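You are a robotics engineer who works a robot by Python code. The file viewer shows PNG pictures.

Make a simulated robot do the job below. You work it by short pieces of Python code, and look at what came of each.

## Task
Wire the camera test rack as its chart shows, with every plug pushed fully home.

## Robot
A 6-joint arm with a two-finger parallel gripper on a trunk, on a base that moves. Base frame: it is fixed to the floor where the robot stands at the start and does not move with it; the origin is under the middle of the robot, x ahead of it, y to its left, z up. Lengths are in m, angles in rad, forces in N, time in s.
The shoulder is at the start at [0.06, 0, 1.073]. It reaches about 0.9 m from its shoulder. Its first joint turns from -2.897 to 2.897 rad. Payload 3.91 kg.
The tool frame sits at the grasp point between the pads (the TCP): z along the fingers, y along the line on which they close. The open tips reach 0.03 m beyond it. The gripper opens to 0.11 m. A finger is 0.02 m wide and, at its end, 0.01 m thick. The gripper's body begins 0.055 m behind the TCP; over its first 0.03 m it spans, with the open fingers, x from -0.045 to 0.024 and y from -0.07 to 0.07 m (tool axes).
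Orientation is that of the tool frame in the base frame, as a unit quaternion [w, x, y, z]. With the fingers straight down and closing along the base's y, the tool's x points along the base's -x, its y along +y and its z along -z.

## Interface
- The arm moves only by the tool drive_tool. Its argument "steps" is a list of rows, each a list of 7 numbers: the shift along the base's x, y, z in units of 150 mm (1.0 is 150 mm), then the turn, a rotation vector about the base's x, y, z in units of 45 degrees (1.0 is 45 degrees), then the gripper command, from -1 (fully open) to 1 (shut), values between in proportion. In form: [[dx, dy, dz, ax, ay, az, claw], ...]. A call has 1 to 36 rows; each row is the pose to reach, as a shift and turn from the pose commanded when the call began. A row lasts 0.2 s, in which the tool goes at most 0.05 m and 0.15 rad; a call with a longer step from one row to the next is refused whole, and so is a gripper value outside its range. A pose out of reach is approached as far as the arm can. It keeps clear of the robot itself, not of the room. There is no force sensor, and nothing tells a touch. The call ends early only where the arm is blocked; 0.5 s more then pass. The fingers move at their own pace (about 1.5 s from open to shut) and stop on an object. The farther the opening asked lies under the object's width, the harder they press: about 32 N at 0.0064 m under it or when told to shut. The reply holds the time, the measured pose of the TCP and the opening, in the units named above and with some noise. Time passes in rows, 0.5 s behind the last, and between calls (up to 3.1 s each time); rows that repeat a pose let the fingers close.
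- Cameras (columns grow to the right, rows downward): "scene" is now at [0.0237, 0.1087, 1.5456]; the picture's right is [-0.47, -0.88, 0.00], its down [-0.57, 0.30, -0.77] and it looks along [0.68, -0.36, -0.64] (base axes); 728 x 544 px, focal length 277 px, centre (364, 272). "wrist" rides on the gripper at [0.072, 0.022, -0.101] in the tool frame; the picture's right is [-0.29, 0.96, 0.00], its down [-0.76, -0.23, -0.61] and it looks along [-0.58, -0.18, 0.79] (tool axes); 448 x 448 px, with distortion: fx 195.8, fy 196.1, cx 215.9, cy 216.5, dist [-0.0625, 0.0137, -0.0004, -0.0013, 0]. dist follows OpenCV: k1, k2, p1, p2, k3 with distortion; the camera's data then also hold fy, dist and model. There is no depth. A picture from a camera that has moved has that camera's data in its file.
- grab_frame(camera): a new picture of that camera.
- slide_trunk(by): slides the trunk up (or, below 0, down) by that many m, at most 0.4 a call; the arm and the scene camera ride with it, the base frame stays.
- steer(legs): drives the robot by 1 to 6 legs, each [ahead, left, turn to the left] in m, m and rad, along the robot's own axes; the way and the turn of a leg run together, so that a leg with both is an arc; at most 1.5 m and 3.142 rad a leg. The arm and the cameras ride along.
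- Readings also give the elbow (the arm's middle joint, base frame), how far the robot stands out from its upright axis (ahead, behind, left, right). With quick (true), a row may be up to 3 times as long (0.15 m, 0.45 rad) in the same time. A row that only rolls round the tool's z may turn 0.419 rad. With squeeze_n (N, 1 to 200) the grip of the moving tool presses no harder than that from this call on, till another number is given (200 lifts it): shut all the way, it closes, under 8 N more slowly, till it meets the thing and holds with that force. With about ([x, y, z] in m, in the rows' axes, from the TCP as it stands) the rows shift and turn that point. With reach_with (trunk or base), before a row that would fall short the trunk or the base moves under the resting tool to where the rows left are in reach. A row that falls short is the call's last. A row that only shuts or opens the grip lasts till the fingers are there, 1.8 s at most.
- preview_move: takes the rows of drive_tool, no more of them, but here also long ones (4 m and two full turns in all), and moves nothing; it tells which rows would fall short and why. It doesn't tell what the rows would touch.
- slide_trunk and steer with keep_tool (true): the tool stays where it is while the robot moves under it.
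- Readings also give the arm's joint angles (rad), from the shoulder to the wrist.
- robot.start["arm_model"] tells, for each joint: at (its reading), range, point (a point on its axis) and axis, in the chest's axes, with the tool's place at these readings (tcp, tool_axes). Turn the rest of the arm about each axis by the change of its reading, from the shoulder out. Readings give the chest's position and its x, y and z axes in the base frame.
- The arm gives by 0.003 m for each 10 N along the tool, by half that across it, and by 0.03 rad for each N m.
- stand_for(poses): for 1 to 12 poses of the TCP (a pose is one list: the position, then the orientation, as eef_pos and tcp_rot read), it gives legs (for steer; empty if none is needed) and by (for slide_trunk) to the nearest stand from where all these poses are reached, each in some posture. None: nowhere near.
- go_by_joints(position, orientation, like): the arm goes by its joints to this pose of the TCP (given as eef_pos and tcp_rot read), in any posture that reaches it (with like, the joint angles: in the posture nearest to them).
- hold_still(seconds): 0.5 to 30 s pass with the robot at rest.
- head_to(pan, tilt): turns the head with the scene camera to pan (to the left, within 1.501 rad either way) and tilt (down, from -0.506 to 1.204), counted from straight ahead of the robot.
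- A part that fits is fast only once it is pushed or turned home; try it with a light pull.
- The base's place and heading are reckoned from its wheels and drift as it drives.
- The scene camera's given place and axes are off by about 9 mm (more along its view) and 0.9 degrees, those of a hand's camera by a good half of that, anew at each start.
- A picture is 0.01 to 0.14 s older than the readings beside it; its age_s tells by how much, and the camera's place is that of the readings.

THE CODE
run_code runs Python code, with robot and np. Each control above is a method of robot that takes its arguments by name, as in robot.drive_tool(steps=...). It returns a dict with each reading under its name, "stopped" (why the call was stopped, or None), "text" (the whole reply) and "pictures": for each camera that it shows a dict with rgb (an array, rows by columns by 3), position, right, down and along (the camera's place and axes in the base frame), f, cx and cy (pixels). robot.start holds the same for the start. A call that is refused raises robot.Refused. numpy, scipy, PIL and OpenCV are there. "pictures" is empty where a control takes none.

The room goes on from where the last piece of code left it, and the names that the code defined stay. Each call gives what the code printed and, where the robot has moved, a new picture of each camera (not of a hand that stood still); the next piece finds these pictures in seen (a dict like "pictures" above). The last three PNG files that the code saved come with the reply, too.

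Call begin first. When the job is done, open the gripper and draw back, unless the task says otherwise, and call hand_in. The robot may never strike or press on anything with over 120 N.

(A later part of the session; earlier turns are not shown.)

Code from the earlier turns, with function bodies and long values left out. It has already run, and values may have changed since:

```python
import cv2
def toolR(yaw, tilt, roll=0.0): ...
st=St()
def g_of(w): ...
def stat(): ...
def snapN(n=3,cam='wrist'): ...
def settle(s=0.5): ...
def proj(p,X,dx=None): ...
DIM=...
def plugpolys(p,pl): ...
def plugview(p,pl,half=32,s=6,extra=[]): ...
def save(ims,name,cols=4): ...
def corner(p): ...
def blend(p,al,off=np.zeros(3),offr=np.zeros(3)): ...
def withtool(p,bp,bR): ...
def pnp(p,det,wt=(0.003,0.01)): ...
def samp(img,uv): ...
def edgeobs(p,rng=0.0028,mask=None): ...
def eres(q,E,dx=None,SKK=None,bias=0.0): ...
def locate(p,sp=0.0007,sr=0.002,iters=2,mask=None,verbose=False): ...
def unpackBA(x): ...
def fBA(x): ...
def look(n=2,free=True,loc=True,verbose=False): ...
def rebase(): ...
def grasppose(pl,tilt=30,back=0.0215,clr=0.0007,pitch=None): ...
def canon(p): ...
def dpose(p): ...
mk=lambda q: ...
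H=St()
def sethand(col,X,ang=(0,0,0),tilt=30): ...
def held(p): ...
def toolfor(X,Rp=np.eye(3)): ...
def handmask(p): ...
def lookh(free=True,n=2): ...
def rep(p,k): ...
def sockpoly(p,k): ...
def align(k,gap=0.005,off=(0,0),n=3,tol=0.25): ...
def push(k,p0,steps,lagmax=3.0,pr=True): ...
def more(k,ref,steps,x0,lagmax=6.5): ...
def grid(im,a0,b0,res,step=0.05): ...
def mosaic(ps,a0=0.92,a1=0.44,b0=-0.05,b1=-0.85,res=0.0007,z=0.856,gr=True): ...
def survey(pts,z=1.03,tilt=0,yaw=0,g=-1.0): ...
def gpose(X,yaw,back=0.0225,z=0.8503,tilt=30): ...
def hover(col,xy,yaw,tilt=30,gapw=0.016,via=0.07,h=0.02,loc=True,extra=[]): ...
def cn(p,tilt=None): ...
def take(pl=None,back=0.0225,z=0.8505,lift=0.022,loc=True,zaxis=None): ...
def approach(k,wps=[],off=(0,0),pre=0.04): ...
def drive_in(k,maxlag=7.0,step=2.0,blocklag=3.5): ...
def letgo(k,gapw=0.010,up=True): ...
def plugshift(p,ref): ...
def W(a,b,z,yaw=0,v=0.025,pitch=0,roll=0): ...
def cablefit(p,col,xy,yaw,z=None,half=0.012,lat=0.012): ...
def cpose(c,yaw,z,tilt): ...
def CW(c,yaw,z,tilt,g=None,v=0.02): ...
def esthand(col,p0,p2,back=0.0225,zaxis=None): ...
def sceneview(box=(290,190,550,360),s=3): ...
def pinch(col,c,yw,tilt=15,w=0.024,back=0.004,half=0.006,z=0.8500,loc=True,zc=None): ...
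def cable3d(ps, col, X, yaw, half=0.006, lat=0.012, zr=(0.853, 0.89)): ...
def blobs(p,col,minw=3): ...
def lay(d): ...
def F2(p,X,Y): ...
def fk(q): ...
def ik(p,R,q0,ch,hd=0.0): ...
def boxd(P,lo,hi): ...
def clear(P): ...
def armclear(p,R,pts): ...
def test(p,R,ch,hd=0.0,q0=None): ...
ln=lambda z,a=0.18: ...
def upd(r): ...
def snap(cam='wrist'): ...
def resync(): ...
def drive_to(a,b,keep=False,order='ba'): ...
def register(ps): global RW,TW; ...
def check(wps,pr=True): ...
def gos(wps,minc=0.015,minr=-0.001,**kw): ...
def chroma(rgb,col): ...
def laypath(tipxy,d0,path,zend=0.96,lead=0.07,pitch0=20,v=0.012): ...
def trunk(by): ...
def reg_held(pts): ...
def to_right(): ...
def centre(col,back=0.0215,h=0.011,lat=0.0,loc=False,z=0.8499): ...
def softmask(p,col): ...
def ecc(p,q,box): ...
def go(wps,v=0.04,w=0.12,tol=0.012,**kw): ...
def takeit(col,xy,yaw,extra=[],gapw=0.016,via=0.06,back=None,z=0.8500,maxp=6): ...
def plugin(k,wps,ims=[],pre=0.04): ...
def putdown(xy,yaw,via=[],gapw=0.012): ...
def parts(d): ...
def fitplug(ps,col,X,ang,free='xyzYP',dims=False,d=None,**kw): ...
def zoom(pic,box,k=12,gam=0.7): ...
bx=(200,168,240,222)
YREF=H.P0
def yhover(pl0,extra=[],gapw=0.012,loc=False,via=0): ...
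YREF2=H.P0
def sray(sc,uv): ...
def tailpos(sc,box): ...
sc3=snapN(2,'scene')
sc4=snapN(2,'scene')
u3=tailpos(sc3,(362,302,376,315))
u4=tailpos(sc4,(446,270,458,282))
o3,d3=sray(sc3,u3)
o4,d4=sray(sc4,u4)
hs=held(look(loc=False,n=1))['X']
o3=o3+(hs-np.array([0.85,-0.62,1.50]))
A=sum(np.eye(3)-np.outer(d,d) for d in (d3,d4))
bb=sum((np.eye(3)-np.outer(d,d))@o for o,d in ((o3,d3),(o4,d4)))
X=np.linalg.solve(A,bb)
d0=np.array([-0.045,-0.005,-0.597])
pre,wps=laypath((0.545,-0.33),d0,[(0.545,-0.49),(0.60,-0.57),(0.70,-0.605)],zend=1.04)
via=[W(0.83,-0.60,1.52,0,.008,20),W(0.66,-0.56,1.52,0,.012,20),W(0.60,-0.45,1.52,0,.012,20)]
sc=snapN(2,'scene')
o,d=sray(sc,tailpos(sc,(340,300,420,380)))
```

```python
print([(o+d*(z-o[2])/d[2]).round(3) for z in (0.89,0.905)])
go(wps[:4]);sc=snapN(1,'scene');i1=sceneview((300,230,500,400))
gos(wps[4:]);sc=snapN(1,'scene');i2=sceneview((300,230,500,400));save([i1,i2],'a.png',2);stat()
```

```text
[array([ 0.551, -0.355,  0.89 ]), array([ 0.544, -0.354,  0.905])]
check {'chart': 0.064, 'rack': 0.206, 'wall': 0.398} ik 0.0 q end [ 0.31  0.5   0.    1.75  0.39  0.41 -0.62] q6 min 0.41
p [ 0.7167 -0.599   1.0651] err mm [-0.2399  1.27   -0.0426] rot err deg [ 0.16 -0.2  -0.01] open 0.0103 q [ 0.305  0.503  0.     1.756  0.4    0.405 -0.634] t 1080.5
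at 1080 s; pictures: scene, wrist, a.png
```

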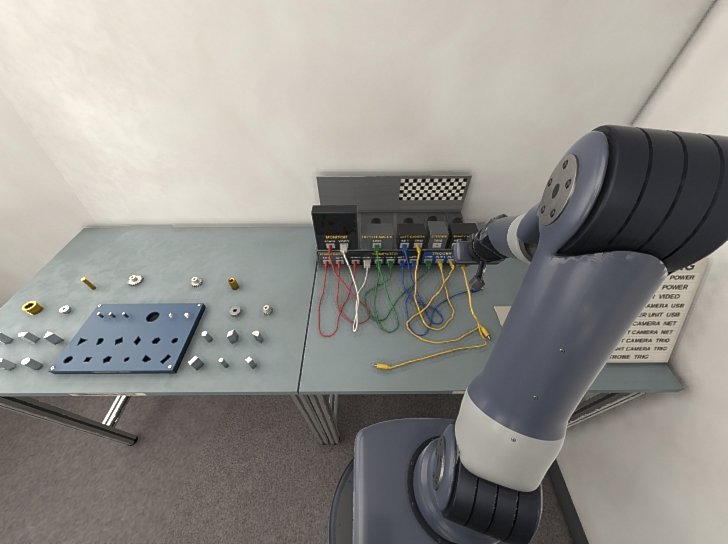

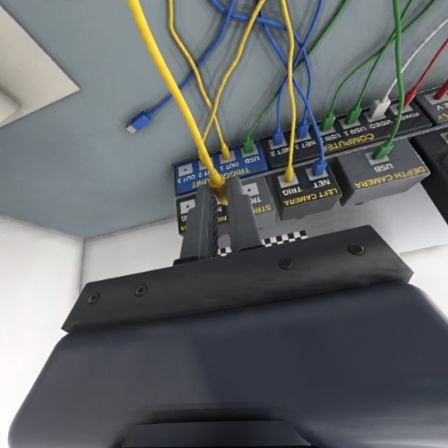

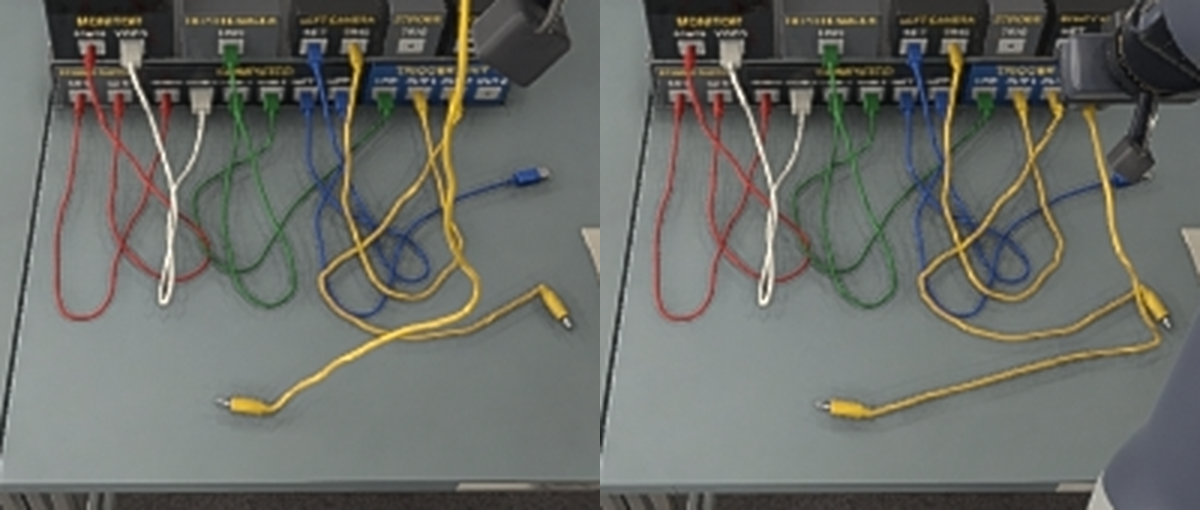

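```python
trunk(0.974-st.chest[2])
reg_held([W(0.79,-0.60,0.99,0,.012),W(0.82,-0.62,0.95,0,.012)])
gos([W(0.835,-0.66,0.915,0,.012),W(0.852,-0.682,0.885,0,.01)])
p=lookh(n=3);print('shift',plugshift(p,H.ref).round(2),rep(p,'OUT3'))
save([zoom(H.p0,bx,8),zoom(H.ref,bx,8),zoom(p,bx,8),zoom(YREF,bx,8),zoom(YREF2,bx,8)],'a.png',5);stat()
```

```text
trunk [ 0.1803 -0.4828  0.9755] None
loc n 256 med 0.06 d [0.24 1.08 1.84] [ 0.04  0.06 -0.2 ] bias 0.14
  d [0.2 1.1 1.8] [ 0.04  0.06 -0.2 ]
loc n 215 med 0.06 d [-0.52  0.16  0.34] [ 0.12 -0.01 -0.18] bias 0.15
  d [-0.5  0.2  0.3] [ 0.12 -0.01 -0.18]
chest [ 0.1809 -0.4803  0.9755] hd 0.0003
check {'chart': 0.024, 'rack': 0.056, 'wall': 0.291} ik 0.0 q end [ 0.4   0.77  0.    1.25  0.32  0.66 -0.6 ] q6 min 0.66
shift [-0.   -1.39] (array([-40.4577,  -0.187 ,   7.3565]), array([-0.0961,  0.1109, -0.1727]))
p [ 0.8257 -0.682   0.9108] err mm [1.7679 0.3381 0.6574] rot err deg [-0.1  -0.05 -0.03] open 0.0103 q [ 0.393  0.763  0.     1.248  0.312  0.661 -0.592] t 1089.8
at 1090 s; pictures: scene, wrist, a.png
```

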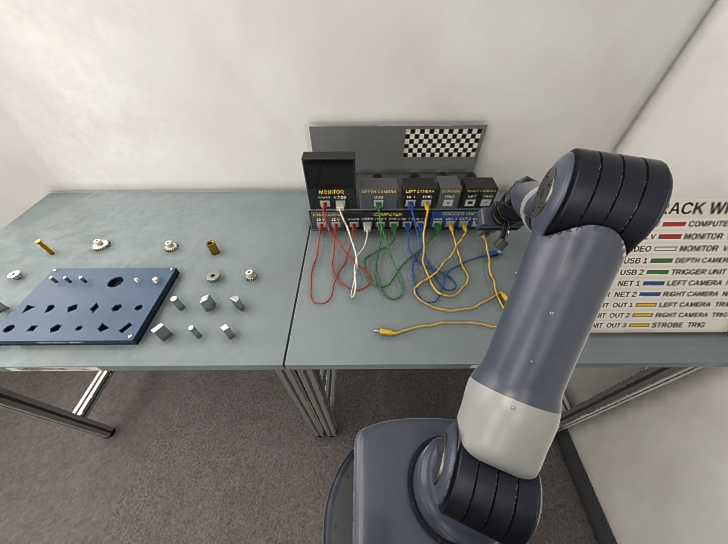

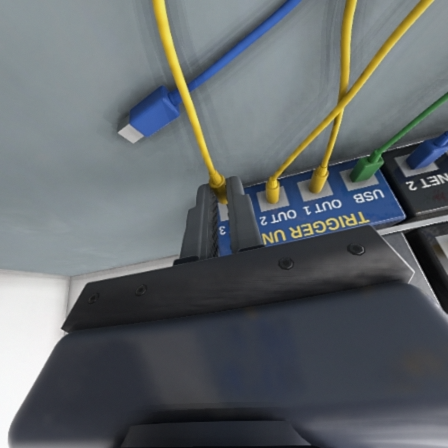

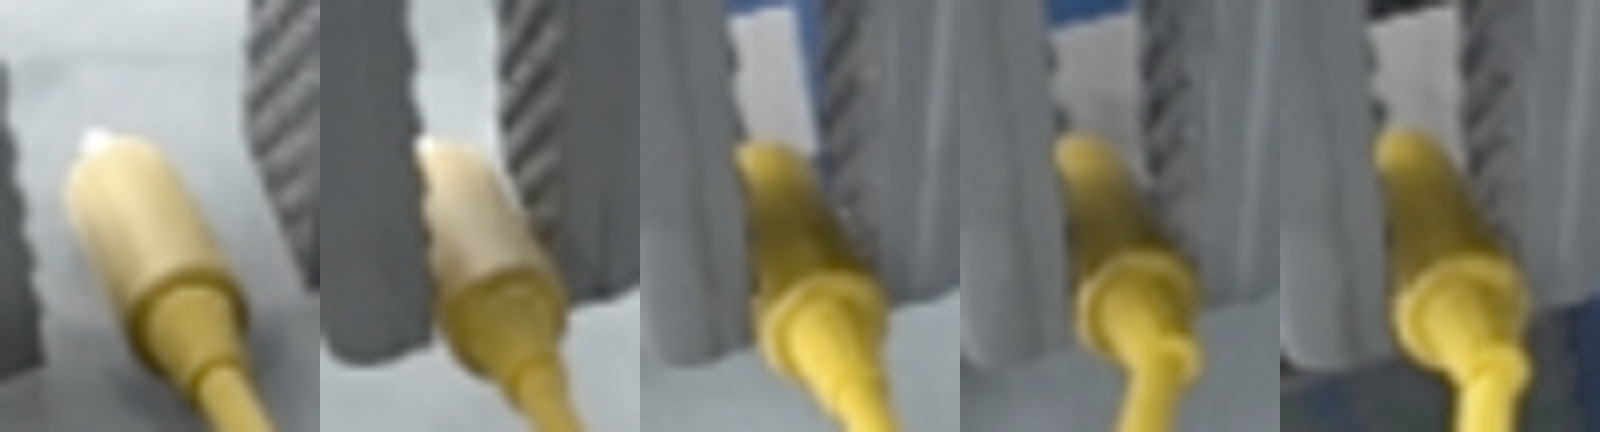

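```python
sethand('yellow',(0.0219,0.0003,0.00575),(0,-1.0,0),tilt=30)
r=plugin('OUT3',[],[],pre=0.03);print(r);stat()
```

```text
align [-17.46   0.52  -0.41] [-0.02 -0.17 -0.07] n 80
align [-18.01   0.76   0.61] [-0.1  -0.21 -0.11] n 84
align [-18.42  -0.96   0.31] [-0.13 -0.23 -0.14] n 88
shift since pick [-0.24 -1.73]
stop -14.5>(-14.9 -1.2 -0.1|-0.2 -0.1) -12.5>(-13.0 -1.1 -0.1|-0.2 -0.1) -10.5>(-11.9 -0.8 -0.3|-0.2 -0.2) -8.5>(-9.6 -0.1 -0.5|-0.3 -0.2) -6.5>(-8.6 -0.1 -0.6|-0.3 -0.2) -4.5>(-6.5 -0.1 -0.6|-0.3 -0.2) -2.5>(-5.3 -0.0 -0.6|-0.3 -0.2) -0.5>(-4.5 -0.0 -0.5|-0.2 -0.2) 0.7>(-4.1 -0.0 -0.5|-0.3 -0.2) 1.9>(-3.5 -0.0 -0.5|-0.2 -0.1) 3.1>(-0.5 -0.0 -0.5|-0.2 -0.2) 4.3>(0.5 -0.0 -0.4|-0.1 -0.1) 5.5>(0.6 0.0 -0.4|-0.2 -0.1) 6.7>(0.5 -0.0 -0.4|-0.0 -0.1)
eased [ 0.62  0.01 -0.15] light pull [ 0.53  0.   -0.03]
shoulder gap from above -0.01
stop
p [ 0.8305 -0.6817  0.9629] err mm [0.1665 1.7007 0.205 ] rot err deg [-0.37  0.26  0.16] open 0.0214 q [ 0.391  0.707  0.     1.176  0.278  0.773 -0.548] t 1103.0
at 1103 s; pictures: scene, wrist, a.png
```

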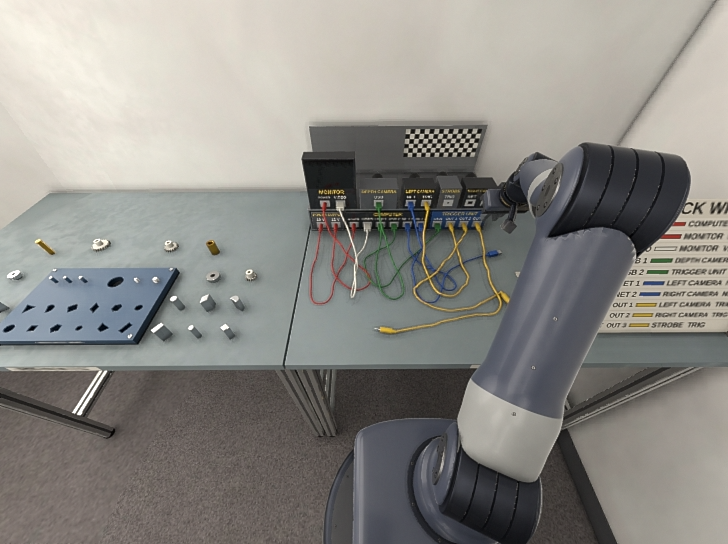

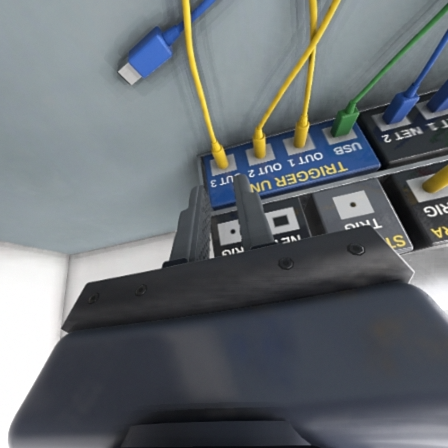

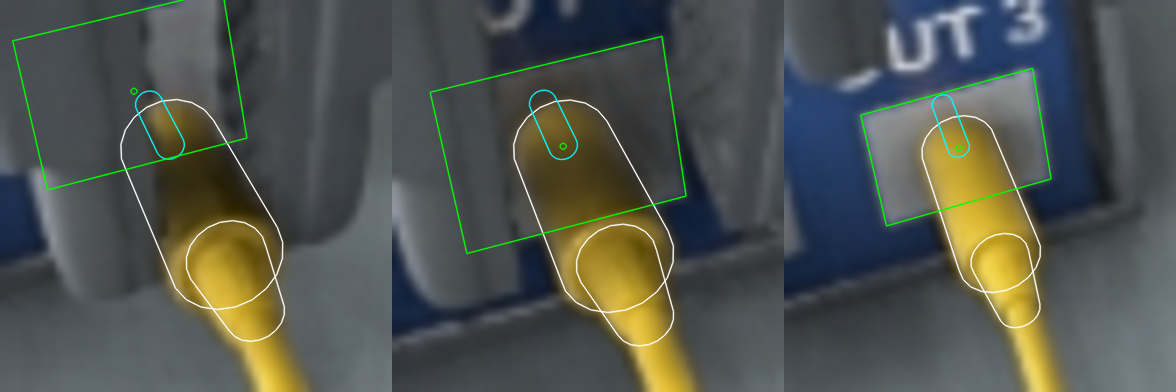

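```python
go([(st.cp+[-0.05,0.04,0.05],None)])
gos([((0.75,-0.62,1.03),toolR(0,0),g_of(0.08))]);s1=look(n=1)
gos([((0.62,-0.57,1.02),toolR(0,0))]);s2=look(n=1,loc=False)
gos([((0.58,-0.40,1.0),toolR(30,0),g_of(0.05))]);s3=look(n=1,loc=False)
m=mosaic([s1,s2,s3],0.92,0.44,-0.25,-0.85,0.0006);save([m],'m.png',1)
```

```text
check {'chart': 0.051, 'rack': 0.125, 'wall': 0.327} ik 0.0 q end [ 0.27  0.64  0.    0.99 -0.    1.51 -0.27] q6 min 0.97
check {'chart': 0.061, 'rack': 0.145, 'wall': 0.353} ik 0.0 q end [ 0.23  0.28  0.    1.54 -0.    1.33 -0.23] q6 min 1.33
check {'chart': 0.123, 'rack': 0.237, 'wall': 0.463} ik 0.0 q end [-0.23  0.19  0.    1.7  -0.    1.25 -0.29] q6 min 1.25
at 1109 s; pictures: scene, wrist, m.png
```

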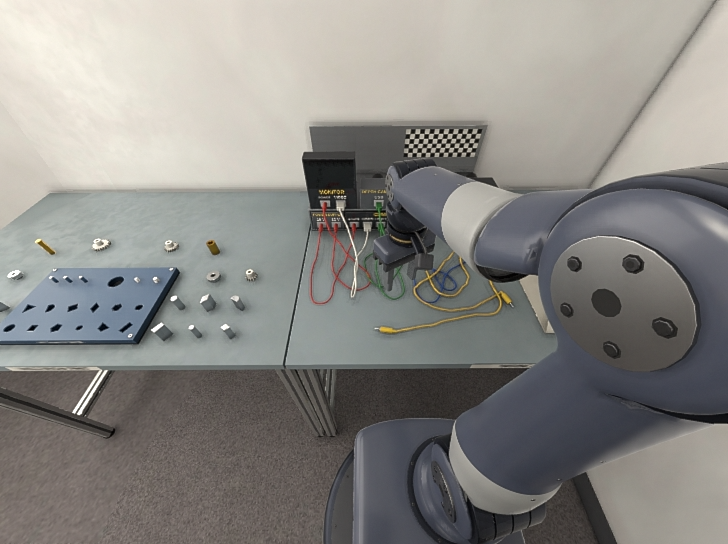

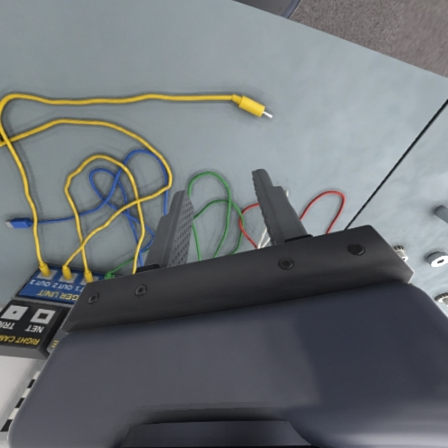

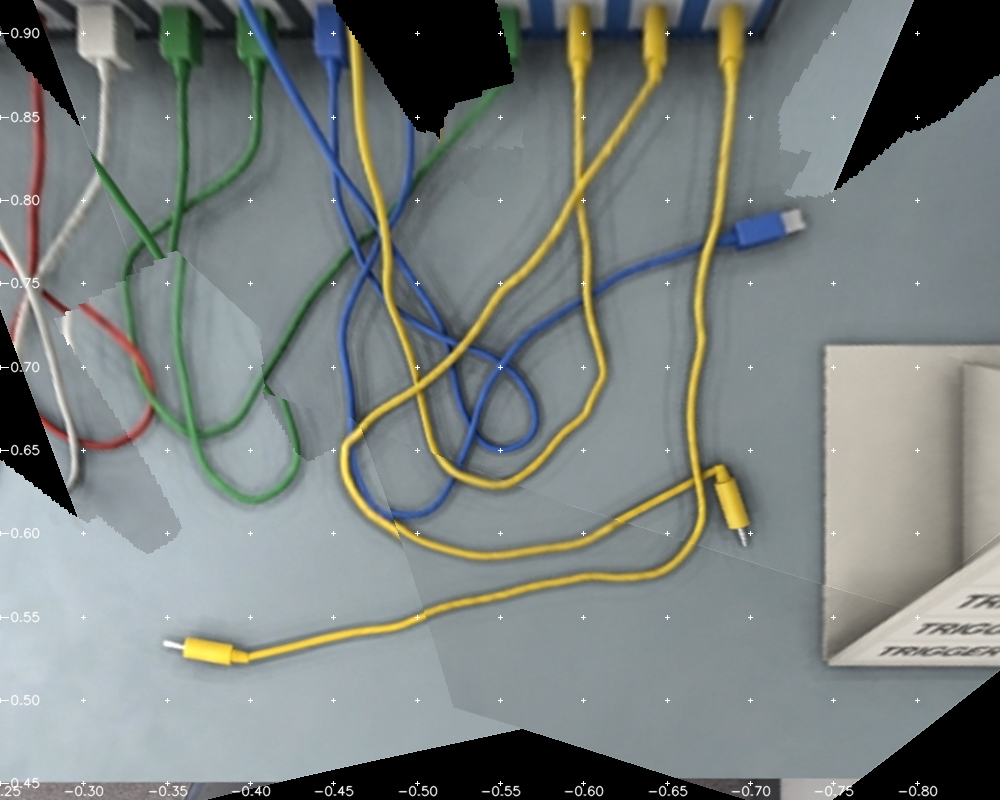

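```python
Y3b=fitplug([s3],'yellow',(0.532,-0.361,0.8575),(81,0,0),free='xyY',d=dict(DIM['yellow'],ca=0.002))
gp,gR=gpose(Y3b['X'],Y3b['ang'][0]);gos([(gp+[0,0,0.07],gR,g_of(0.024))])
ims=yhover(Y3b,[s3],gapw=0.012)
assert abs(H.pl2['ang'][1])<5
DIM['yellow']['ca']=0.002
ims+=take(z=0.8500,back=0.0225,loc=False);DIM['yellow']['ca']=0.0
gos([W(0.54,-0.30,0.895,90,.012)]);sc=snapN(1,'scene')
save(ims+[sceneview((380,200,530,340))],'a.png',4);stat()
```

```text
yellow X [ 531.71 -361.73  857.5 ] ang [80.1  0.   0. ] {'ca': 3.82} rms 0.077 views 1 sh []
check {'chart': 0.219, 'rack': 0.247, 'wall': 0.478} ik 0.0 q end [ 0.04  0.1   0.    2.06  0.63  1.   -1.79] q6 min 0.99
yellow X [ 532.57 -360.93  857.5 ] ang [80.  0.  0.] {'ca': 3.38} rms 0.09 views 1 sh []
yellow X [ 532.33 -361.59  857.31] ang [79.9 -1.5  0. ] {'ca': 3.13} rms 0.085 views 2 sh [ 0.   0.2  0.1 -0.5]
yellow X [ 532.57 -360.93  857.5 ] ang [80.  0.  0.] {'ca': 3.38} rms 0.09 views 1 sh []
yellow X [21.39  0.78  6.66] ang [-0.  0.  0.] {'ca': 3.22} rms 0.11 views 1 sh []
corner z 0.8503 shift [1.99 5.31] in hand x,z 21.4 6.3 open 0.0105
check {'chart': 0.22, 'rack': 0.277, 'wall': 0.512} ik 0.0 q end [-0.17  0.26  0.    2.01  0.68  0.91 -1.84] q6 min 0.86
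p [ 0.5405 -0.327   0.9204] err mm [0.1888 0.7413 0.6773] rot err deg [-0.25 -0.23 -0.06] open 0.0105 q [-0.171  0.257  0.     2.002  0.674  0.906 -1.834] t 1116.7
at 1117 s; pictures: scene, wrist, a.png
```

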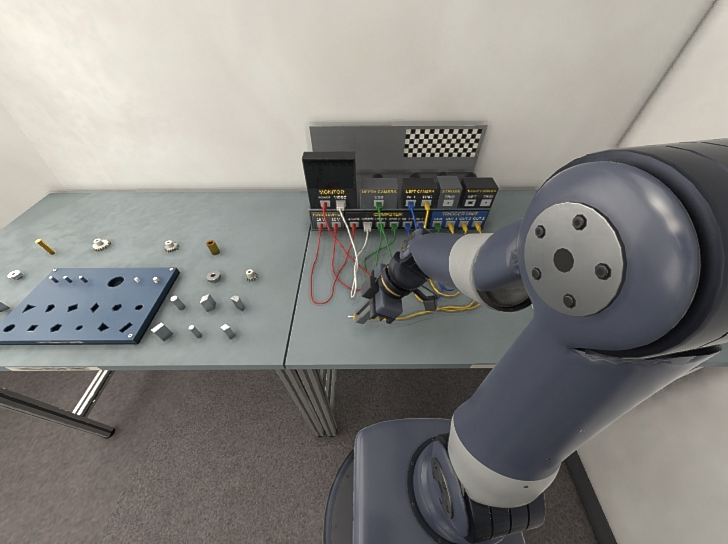

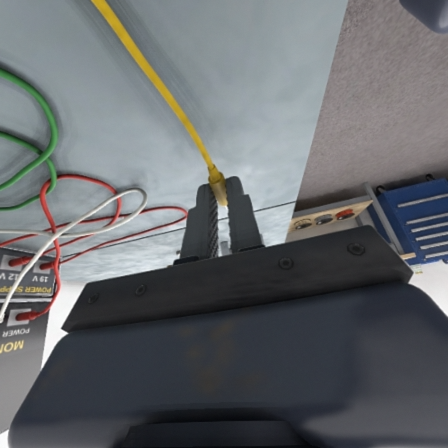

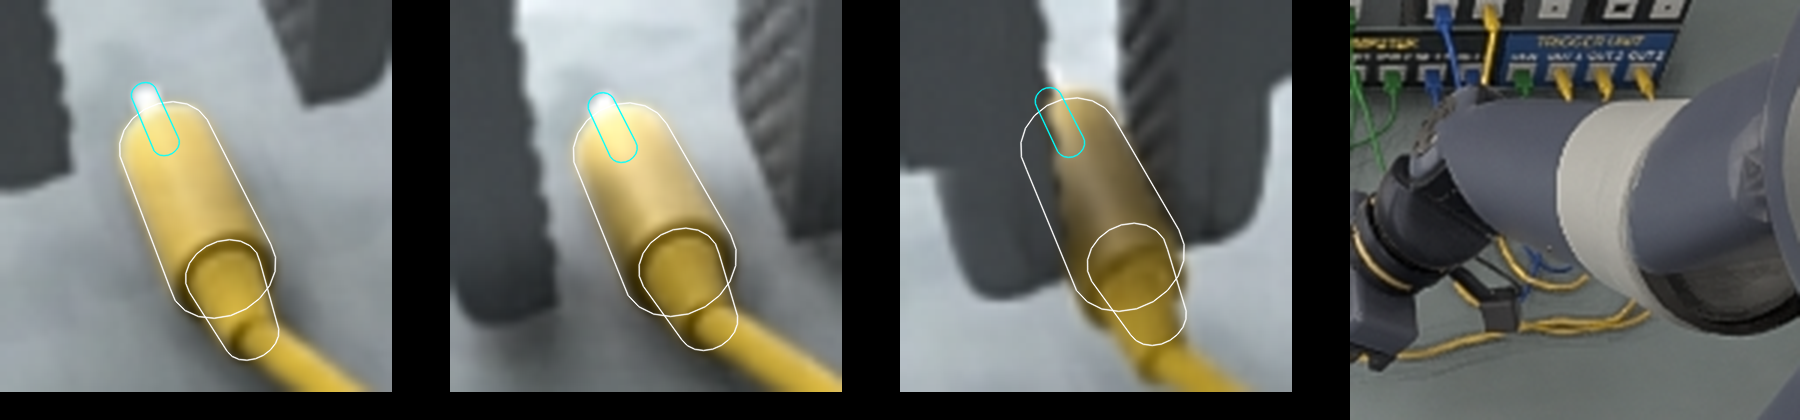

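```python
p=look(n=3,loc=False)
save([zoom(H.p0,(200,160,240,222),8),zoom(H.ref,(200,160,240,222),8),zoom(p,(200,160,240,222),8),zoom(YREF2,(200,160,240,222),8)],'a.png',4)
for pic in (H.ref,p):
    f=fitplug([cn(pic)],'yellow',(0.0214,0.0003,0.0066),(0,5,0),free='yzP',d=dict(DIM['yellow'],ca=0.003))
```

```text
yellow X [21.4   0.56  8.15] ang [0.  9.6 0. ] {'ca': 3.15} rms 0.081 views 1 sh []
yellow X [21.4   0.61  8.2 ] ang [0.  9.3 0. ] {'ca': 0.21} rms 0.08 views 1 sh []
at 1117 s; pictures: a.png
```

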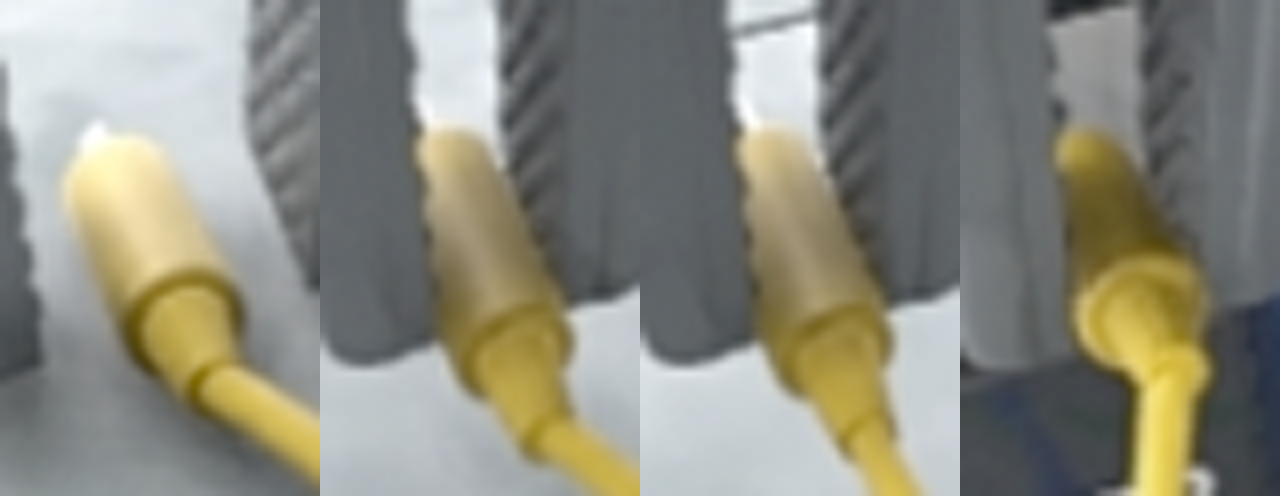

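```python
sethand('yellow',(0.0214,0.0004,0.0082),(0,9.3,0),tilt=30)
putdown((0.545,-0.305),80,gapw=0.012)
s3=look(n=1,loc=False);Y3b=fitplug([s3],'yellow',(0.545,-0.305,0.8575),(80,0,0),free='xyY',d=dict(DIM['yellow'],ca=0.001))
ims=yhover(Y3b,[s3],gapw=0.012)
DIM['yellow']['ca']=H.pl['d']['ca']
ims+=take(z=0.8497,back=0.0232,loc=False);DIM['yellow']['ca']=0.0
save(ims,'a.png',4);stat()
```

```text
check {'chart': 0.27, 'rack': 0.274, 'wall': 0.509} ik 0.0 q end [-0.27  0.31  0.    2.05  0.52  0.7  -1.51] q6 min 0.7
yellow X [ 541.44 -306.18  857.5 ] ang [95.8  0.   0. ] {'ca': 0.26} rms 0.083 views 1 sh []
yellow X [ 541.74 -308.32  857.5 ] ang [95.8  0.   0. ] {'ca': 0.18} rms 0.098 views 1 sh []
yellow X [ 542.41 -304.32  854.63] ang [95.5 -1.1  0. ] {'ca': 0.18} rms 0.085 views 2 sh [ 0.5 -0.3  0.3  0.2]
yellow X [ 541.74 -308.31  857.5 ] ang [95.8  0.   0. ] {'ca': 0.18} rms 0.098 views 1 sh []
yellow X [25.39  0.44  6.72] ang [0. 0. 0.] {'ca': 0.18} rms 0.112 views 1 sh []
corner z 0.8502 shift [0.41 0.35] in hand x,z 25.4 6.6 open 0.0107
p [ 0.545  -0.3352  0.9042] err mm [0.5078 1.6343 1.5192] rot err deg [-0.18 -0.44 -0.09] open 0.0107 q [-0.14   0.325  0.     1.983  0.672  0.927 -1.972] t 1123.9
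at 1124 s; pictures: scene, wrist, a.png
```

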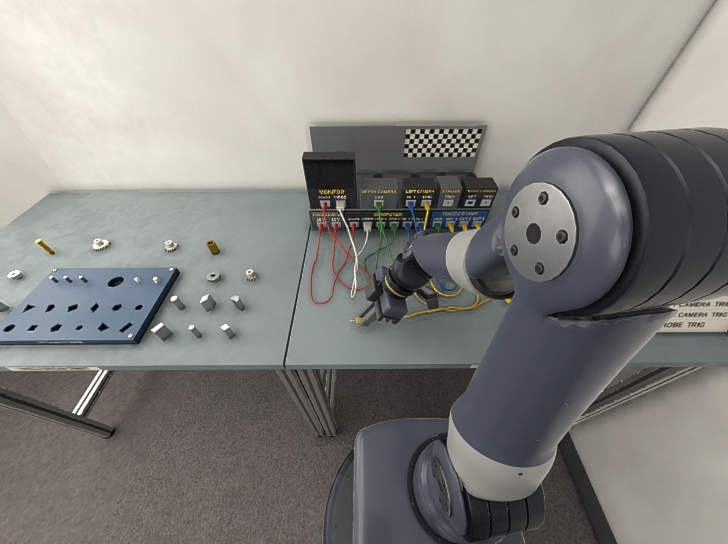

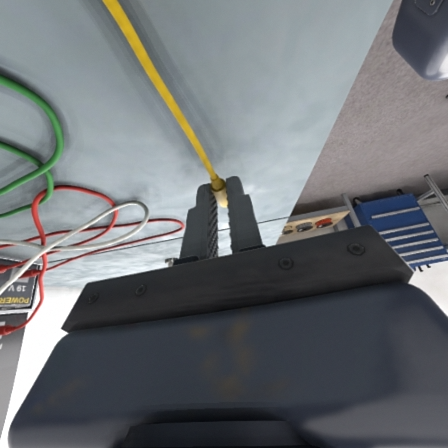

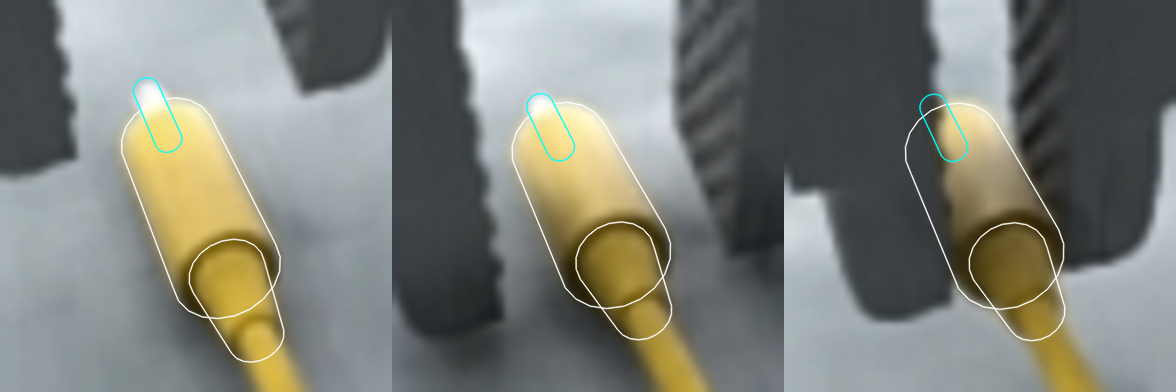

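```python
wps=[W(0.56,-0.32,0.93,88,.015),W(0.63,-0.41,0.99,55,.02),W(0.72,-0.52,1.0,20,.02),W(0.79,-0.574,0.985,0,.015),W(0.85,-0.574,0.957,0,.012)]
gos(wps)
p=lookh(n=3);print('shift',plugshift(p,H.ref).round(2),rep(p,'STRIG'))
save([zoom(H.p0,bx,8),zoom(H.ref,bx,8),zoom(p,bx,8),zoom(YREF,bx,8),zoom(YREF2,bx,8)],'a.png',5);stat()
```

```text
check {'chart': 0.095, 'rack': 0.075, 'wall': 0.297} ik 0.0 q end [ 0.2   0.58  0.    1.32  0.15  0.73 -0.28] q6 min 0.73
shift [-0.01 -0.39] (array([-43.566 ,   0.0104,   0.194 ]), array([ 0.1683, -0.0794, -0.2606]))
p [ 0.8201 -0.5731  0.9823] err mm [1.781  1.1947 0.9029] rot err deg [-0.21  0.19  0.06] open 0.0107 q [ 0.19   0.583  0.     1.312  0.136  0.735 -0.271] t 1130.7
at 1131 s; pictures: scene, wrist, a.png
```

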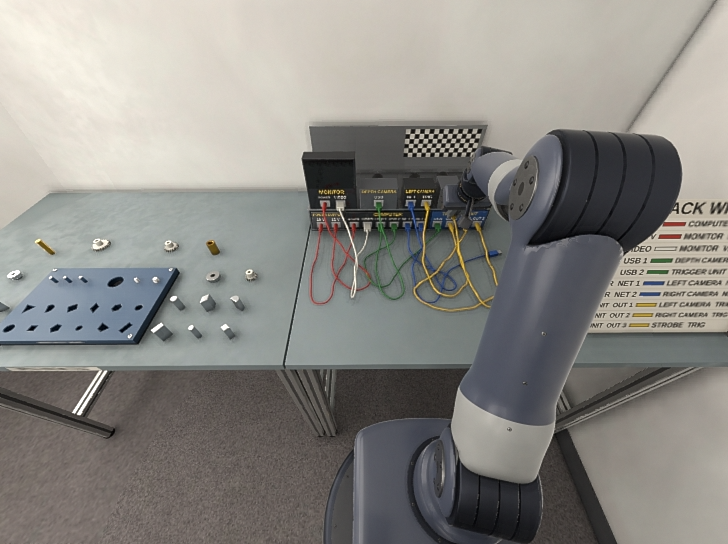

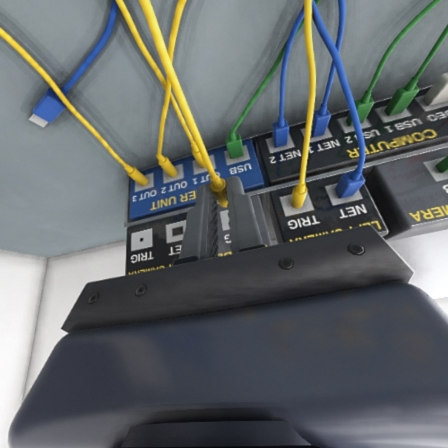

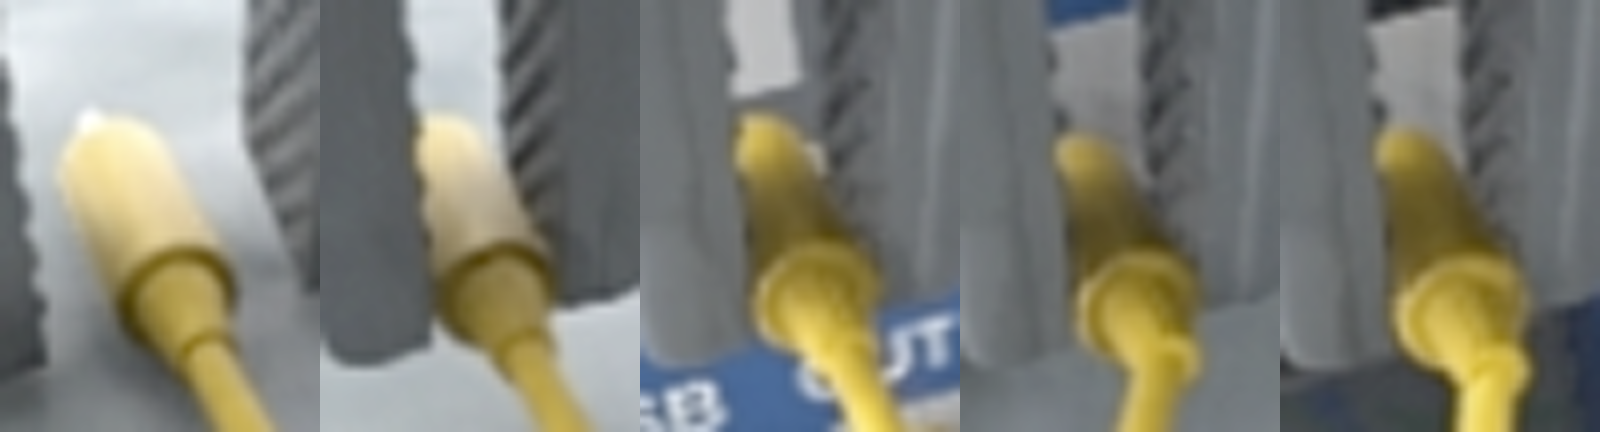

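```python
sethand('yellow',(0.0245,0.0003,0.0069),(0,-1.0,0),tilt=30)
r=plugin('STRIG',[],[],pre=0.03);print(r);stat()
```

```text
align [-18.57   0.04   0.59] [ 0.19 -0.07 -0.31] n 282
align [-17.81   0.31  -0.47] [ 0.17 -0.12 -0.29] n 280
align [-17.94  -0.44   0.84] [ 0.18 -0.07 -0.29] n 282
shift since pick [ 0.26 -0.13]
slip -14.5>(-14.8 -0.7 0.5|-0.5 -0.8) -12.5>(-12.7 -0.5 0.5|-1.0 -1.6) -10.5>(-12.2 -0.7 0.1|-0.9 -1.5) -8.5>(-10.8 -0.1 -0.7|-1.3 -1.6)
slip
p [ 0.8526 -0.5739  0.9792] err mm [-1.3888  0.7004 -1.2278] rot err deg [-0.24  0.35  0.2 ] open 0.0107 q [ 0.18   0.665  0.     1.189  0.129  0.763 -0.251] t 1135.0
at 1135 s; pictures: scene, wrist, a.png
```

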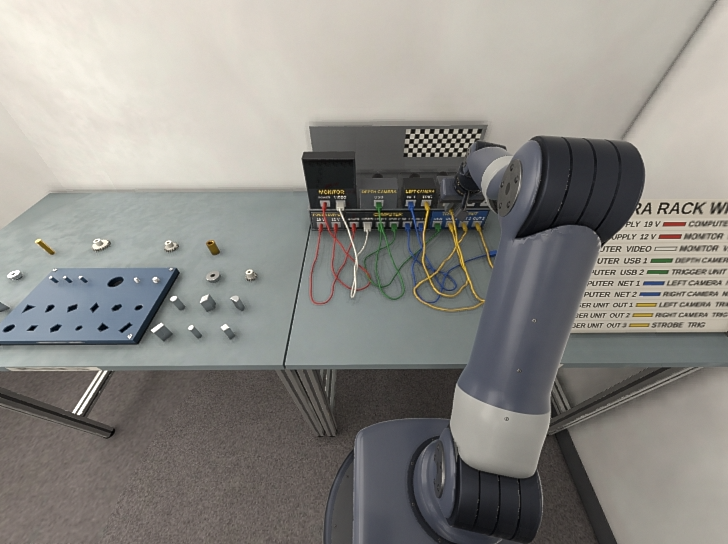

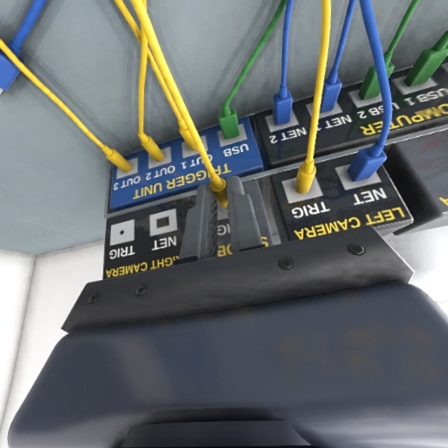

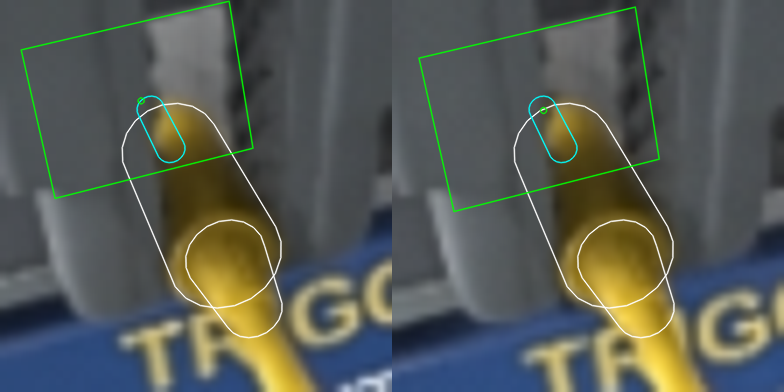

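```python
def greyshift(p,ref):
    pl=held(ref);c=proj(ref,pl['X']-pl['R'][:,0]*(pl['d']['L']-0.002));x,y=np.round(c).astype(int);h=6
    a=ref['rgb'][...,0].astype(np.float32);b=p['rgb'][...,0].astype(np.float32);Wm=np.array([[1,0,x-h],[0,1,y-h]],np.float32)
    try: _,Wm=cv2.findTransformECC(a[y-h:y+h,x-h:x+h].copy(),b,Wm,cv2.MOTION_TRANSLATION,(3,100,1e-5),None,1)
    except cv2.error: return np.array([np.nan]*2)
    return Wm[:,2]-[x-h,y-h]
def drive_more(k,maxlag=7.0,step=2.0):
    x=H.x;c0=st.cp-[x/1e3,0,0];last=H.e[0];lag=H.lag;log=[]
    while True:
        x+=step if lag<3.5 else 1.2
        go([(c0+[x/1e3,0,0],None)],v=0.003);p=lookh(free=False,n=1);e,a=rep(p,k);lag=x-e[0];sl=greyshift(p,H.P0)
        log.append('%.1f>(%.1f %.1f %.1f|%.1f %.1f)'%(x,*e,*sl));prog=e[0]-last;last=e[0]
        if e[0]>-2.2 and lag>5.6 and prog<0.15: res='stop';break
        if lag>maxlag: res='maxlag';break
        if np.hypot(*np.nan_to_num(sl))>2.0: res='slip';break
    print(res,' '.join(log));H.lag=lag;H.e=e;H.pl_=p;H.x=x;return res
print(greyshift(H.pl_,H.P0))
r=drive_more('STRIG')
ims=letgo('STRIG') if r=='stop' else [plugview(H.pl_,held(H.pl_),28,7,sockpoly(H.pl_,'STRIG'))]
save(ims,'a.png',3)
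```

```text
[-0.0637 -0.0167]
stop -6.5>(-8.9 -0.1 -0.7|-0.2 -0.1) -4.5>(-6.0 -0.1 -0.7|-0.0 -0.0) -2.5>(-5.2 -0.2 -0.7|-0.0 -0.1) -0.5>(-4.3 -0.1 -0.7|-0.1 -0.1) 0.7>(-3.9 -0.1 -0.7|-0.1 -0.1) 1.9>(-1.9 -0.1 -0.7|-0.1 -0.1) 3.1>(-0.8 -0.1 -0.7|-0.0 -0.0) 4.3>(0.4 -0.1 -0.7|-0.1 0.0) 5.5>(0.4 -0.1 -0.7|-0.1 -0.1) 6.7>(0.4 -0.1 -0.7|-0.0 -0.1)
eased [ 0.4  -0.11 -0.6 ] light pull [ 0.35 -0.11 -0.56]
shoulder gap from above 0.24
at 1144 s; pictures: scene, wrist, a.png
```

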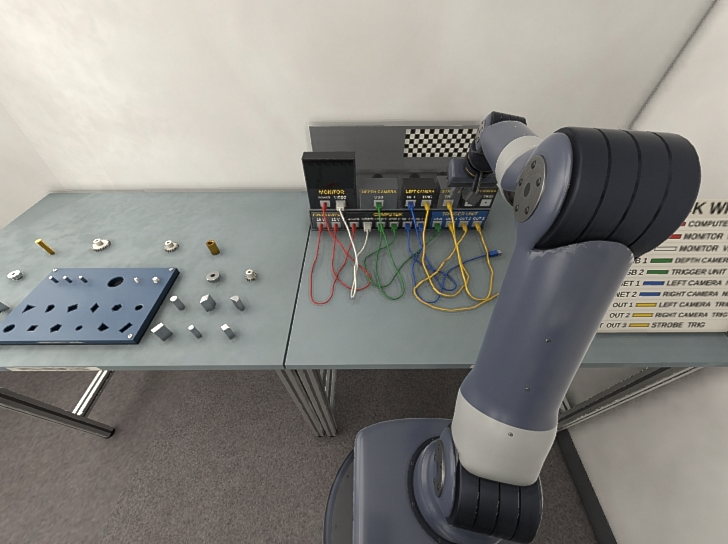

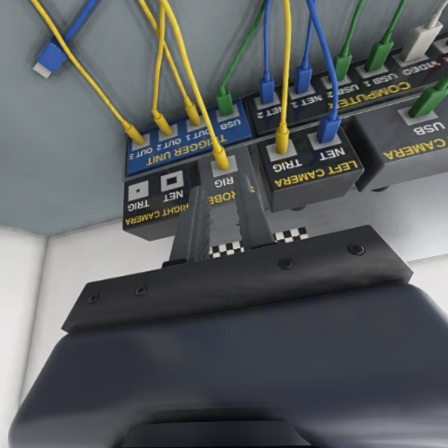

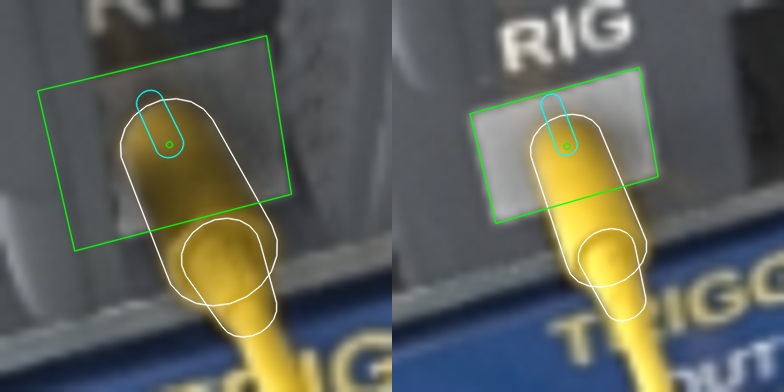

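```python
go([(st.cp+[-0.05,0,0.03],None)])
gos([((0.76,-0.63,1.05),toolR(0,0),g_of(0.09))]);s1=look(n=1)
gos([((0.66,-0.60,1.01),toolR(0,0))]);s2=look(n=1,loc=False)
m=mosaic([s1,s2],0.92,0.48,-0.38,-0.85,0.0005);save([m],'m.png',1)
```

```text
check {'chart': 0.073, 'rack': 0.132, 'wall': 0.317} ik 0.0 q end [ 0.28  0.67  0.    0.88 -0.    1.59 -0.28] q6 min 1.08
check {'chart': 0.051, 'rack': 0.143, 'wall': 0.342} ik 0.0 q end [ 0.28  0.4   0.    1.4  -0.    1.34 -0.28] q6 min 1.34
at 1147 s; pictures: scene, wrist, m.png
```

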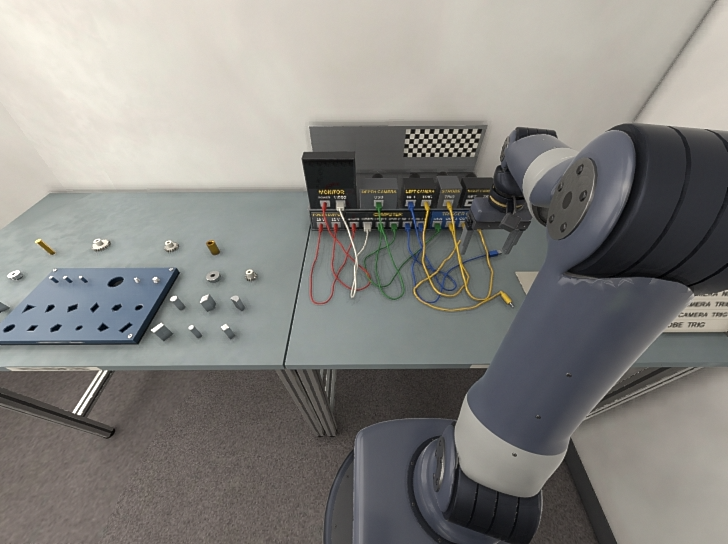

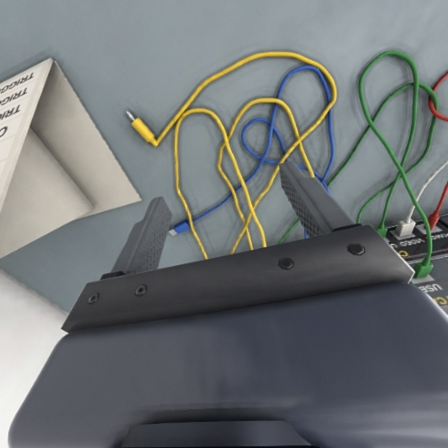

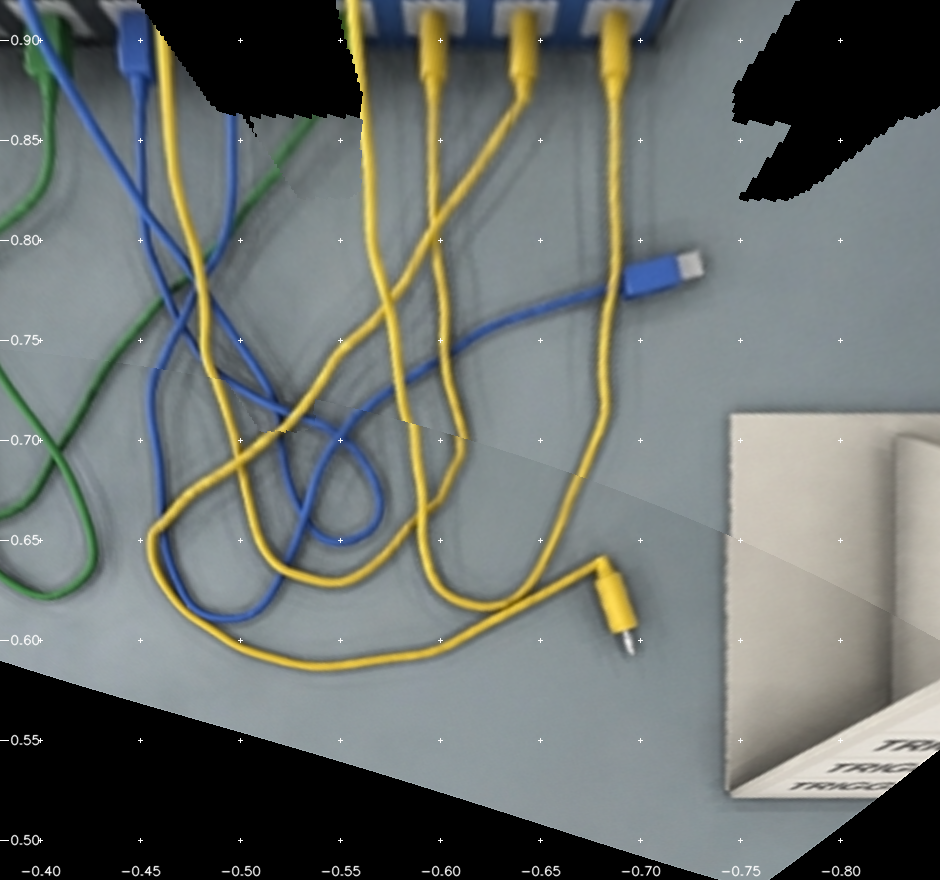

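```python
B2b=fitplug([s1],'blue',(0.786,-0.717,0.8585),(-76,0,0),free='xyY')
gp,gR=gpose(B2b['X'],B2b['ang'][0],back=0.02)
gos([((0.74,-0.64,1.02),toolR(-45,15),g_of(0.03)),(gp+[0,0,0.08],gR)]);print(check([(gp,gR)]))
p1,pl=hover('blue',B2b['X'][:2],B2b['ang'][0],extra=[s1],gapw=0.014,via=0,loc=False)
ims=[plugview(p1,pl,28,7),plugview(s1,B2b,28,7)];save(ims,'a.png',2)
```

```text
blue X [ 784.31 -716.35  858.5 ] ang [-74.7   0.    0. ] {} rms 0.151 views 1 sh []
check {'chart': 0.044, 'rack': 0.046, 'wall': 0.275} ik 0.0 q end [ 0.21  0.7   0.    1.19 -0.53  1.06  1.31] q6 min 1.05
check {'chart': 0.072, 'rack': 0.04, 'wall': 0.275} ik 0.0 q end [ 0.21  0.8   0.    1.28 -0.6   0.9   1.44] q6 min 0.9
({'chart': 0.072, 'rack': 0.04, 'wall': 0.275}, np.float64(2.2651217422258945e-13))
blue X [ 784.29 -716.4   858.5 ] ang [-75.5   0.    0. ] {} rms 0.237 views 1 sh []
blue X [ 784.77 -718.39  856.2 ] ang [-75.5  -2.2  -2.1] {} rms 0.21 views 2 sh [-0.2  0.4  0.6 -0.3]
at 1151 s; pictures: scene, wrist, a.png
```

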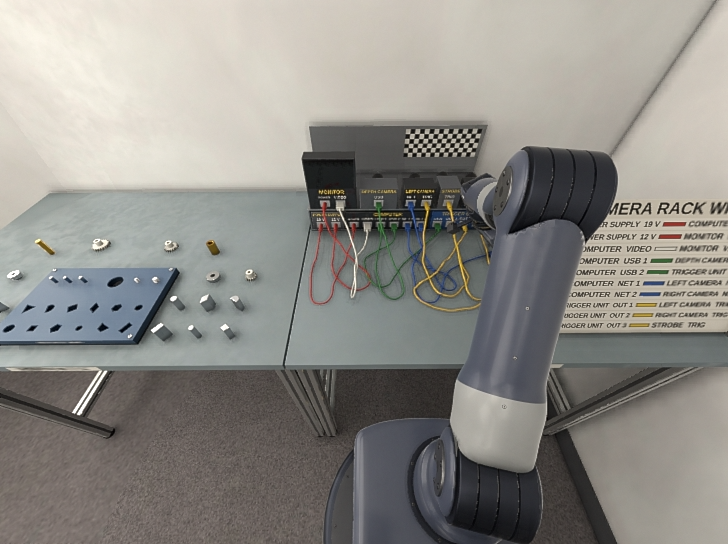

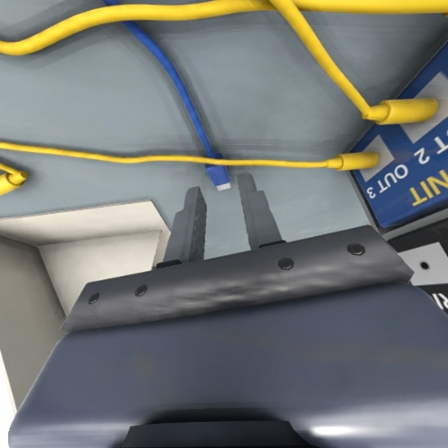

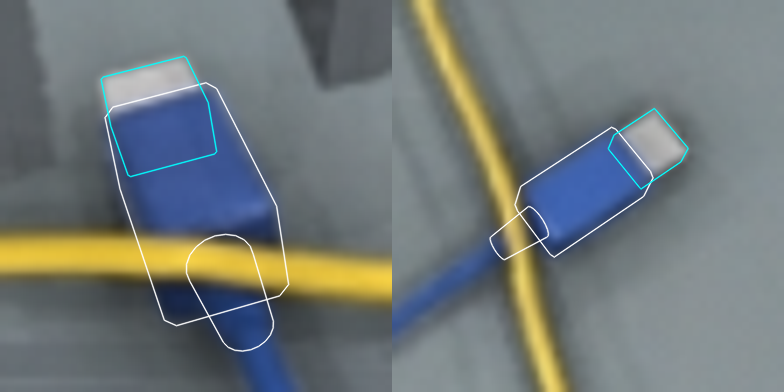

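```python
ims+=take(z=0.8500,back=0.0205,lift=0.010,loc=False)
X=held(H.ref)['X'];print(X)
gos([W(X[0]+0.008,X[1]-0.028,X[2],-72,.008)])
p=look(loc=False);ims.append(plugview(p,held(p),28,7))
f=fitplug([cn(p)],'blue',(0.0205,0.0003,0.0072),(0,0,0),free='xyY');f=fitplug([cn(p)],'blue',(H.a0['X'][0],0.0003,0.0072),(0,0,0),free='yzP')
save(ims[2:],'a.png',3);stat()
```

```text
blue X [19.87  0.06  6.84] ang [-2.2  0.   0. ] {} rms 0.244 views 1 sh []
corner z 0.8519 shift [ 1.03 -0.14] in hand x,z 19.9 6.9 open 0.0138
[ 0.7848 -0.7157  0.8681]
check {'chart': 0.045, 'rack': 0.034, 'wall': 0.269} ik 0.0 q end [ 0.27  0.81  0.    1.23 -0.57  0.88  1.31] q6 min 0.88
blue X [20.85  1.1   7.2 ] ang [0.5 0.  0. ] {} rms 0.084 views 1 sh []
blue X [19.87  0.81  7.62] ang [0.  0.1 0. ] {} rms 0.089 views 1 sh []
p [ 0.7856 -0.7191  0.8923] err mm [ 1.2626 -0.2443  0.1192] rot err deg [-0.03  0.34 -0.14] open 0.0138 q [ 0.267  0.815  0.     1.216 -0.569  0.894  1.306] t 1155.5
at 1155 s; pictures: scene, wrist, a.png
```

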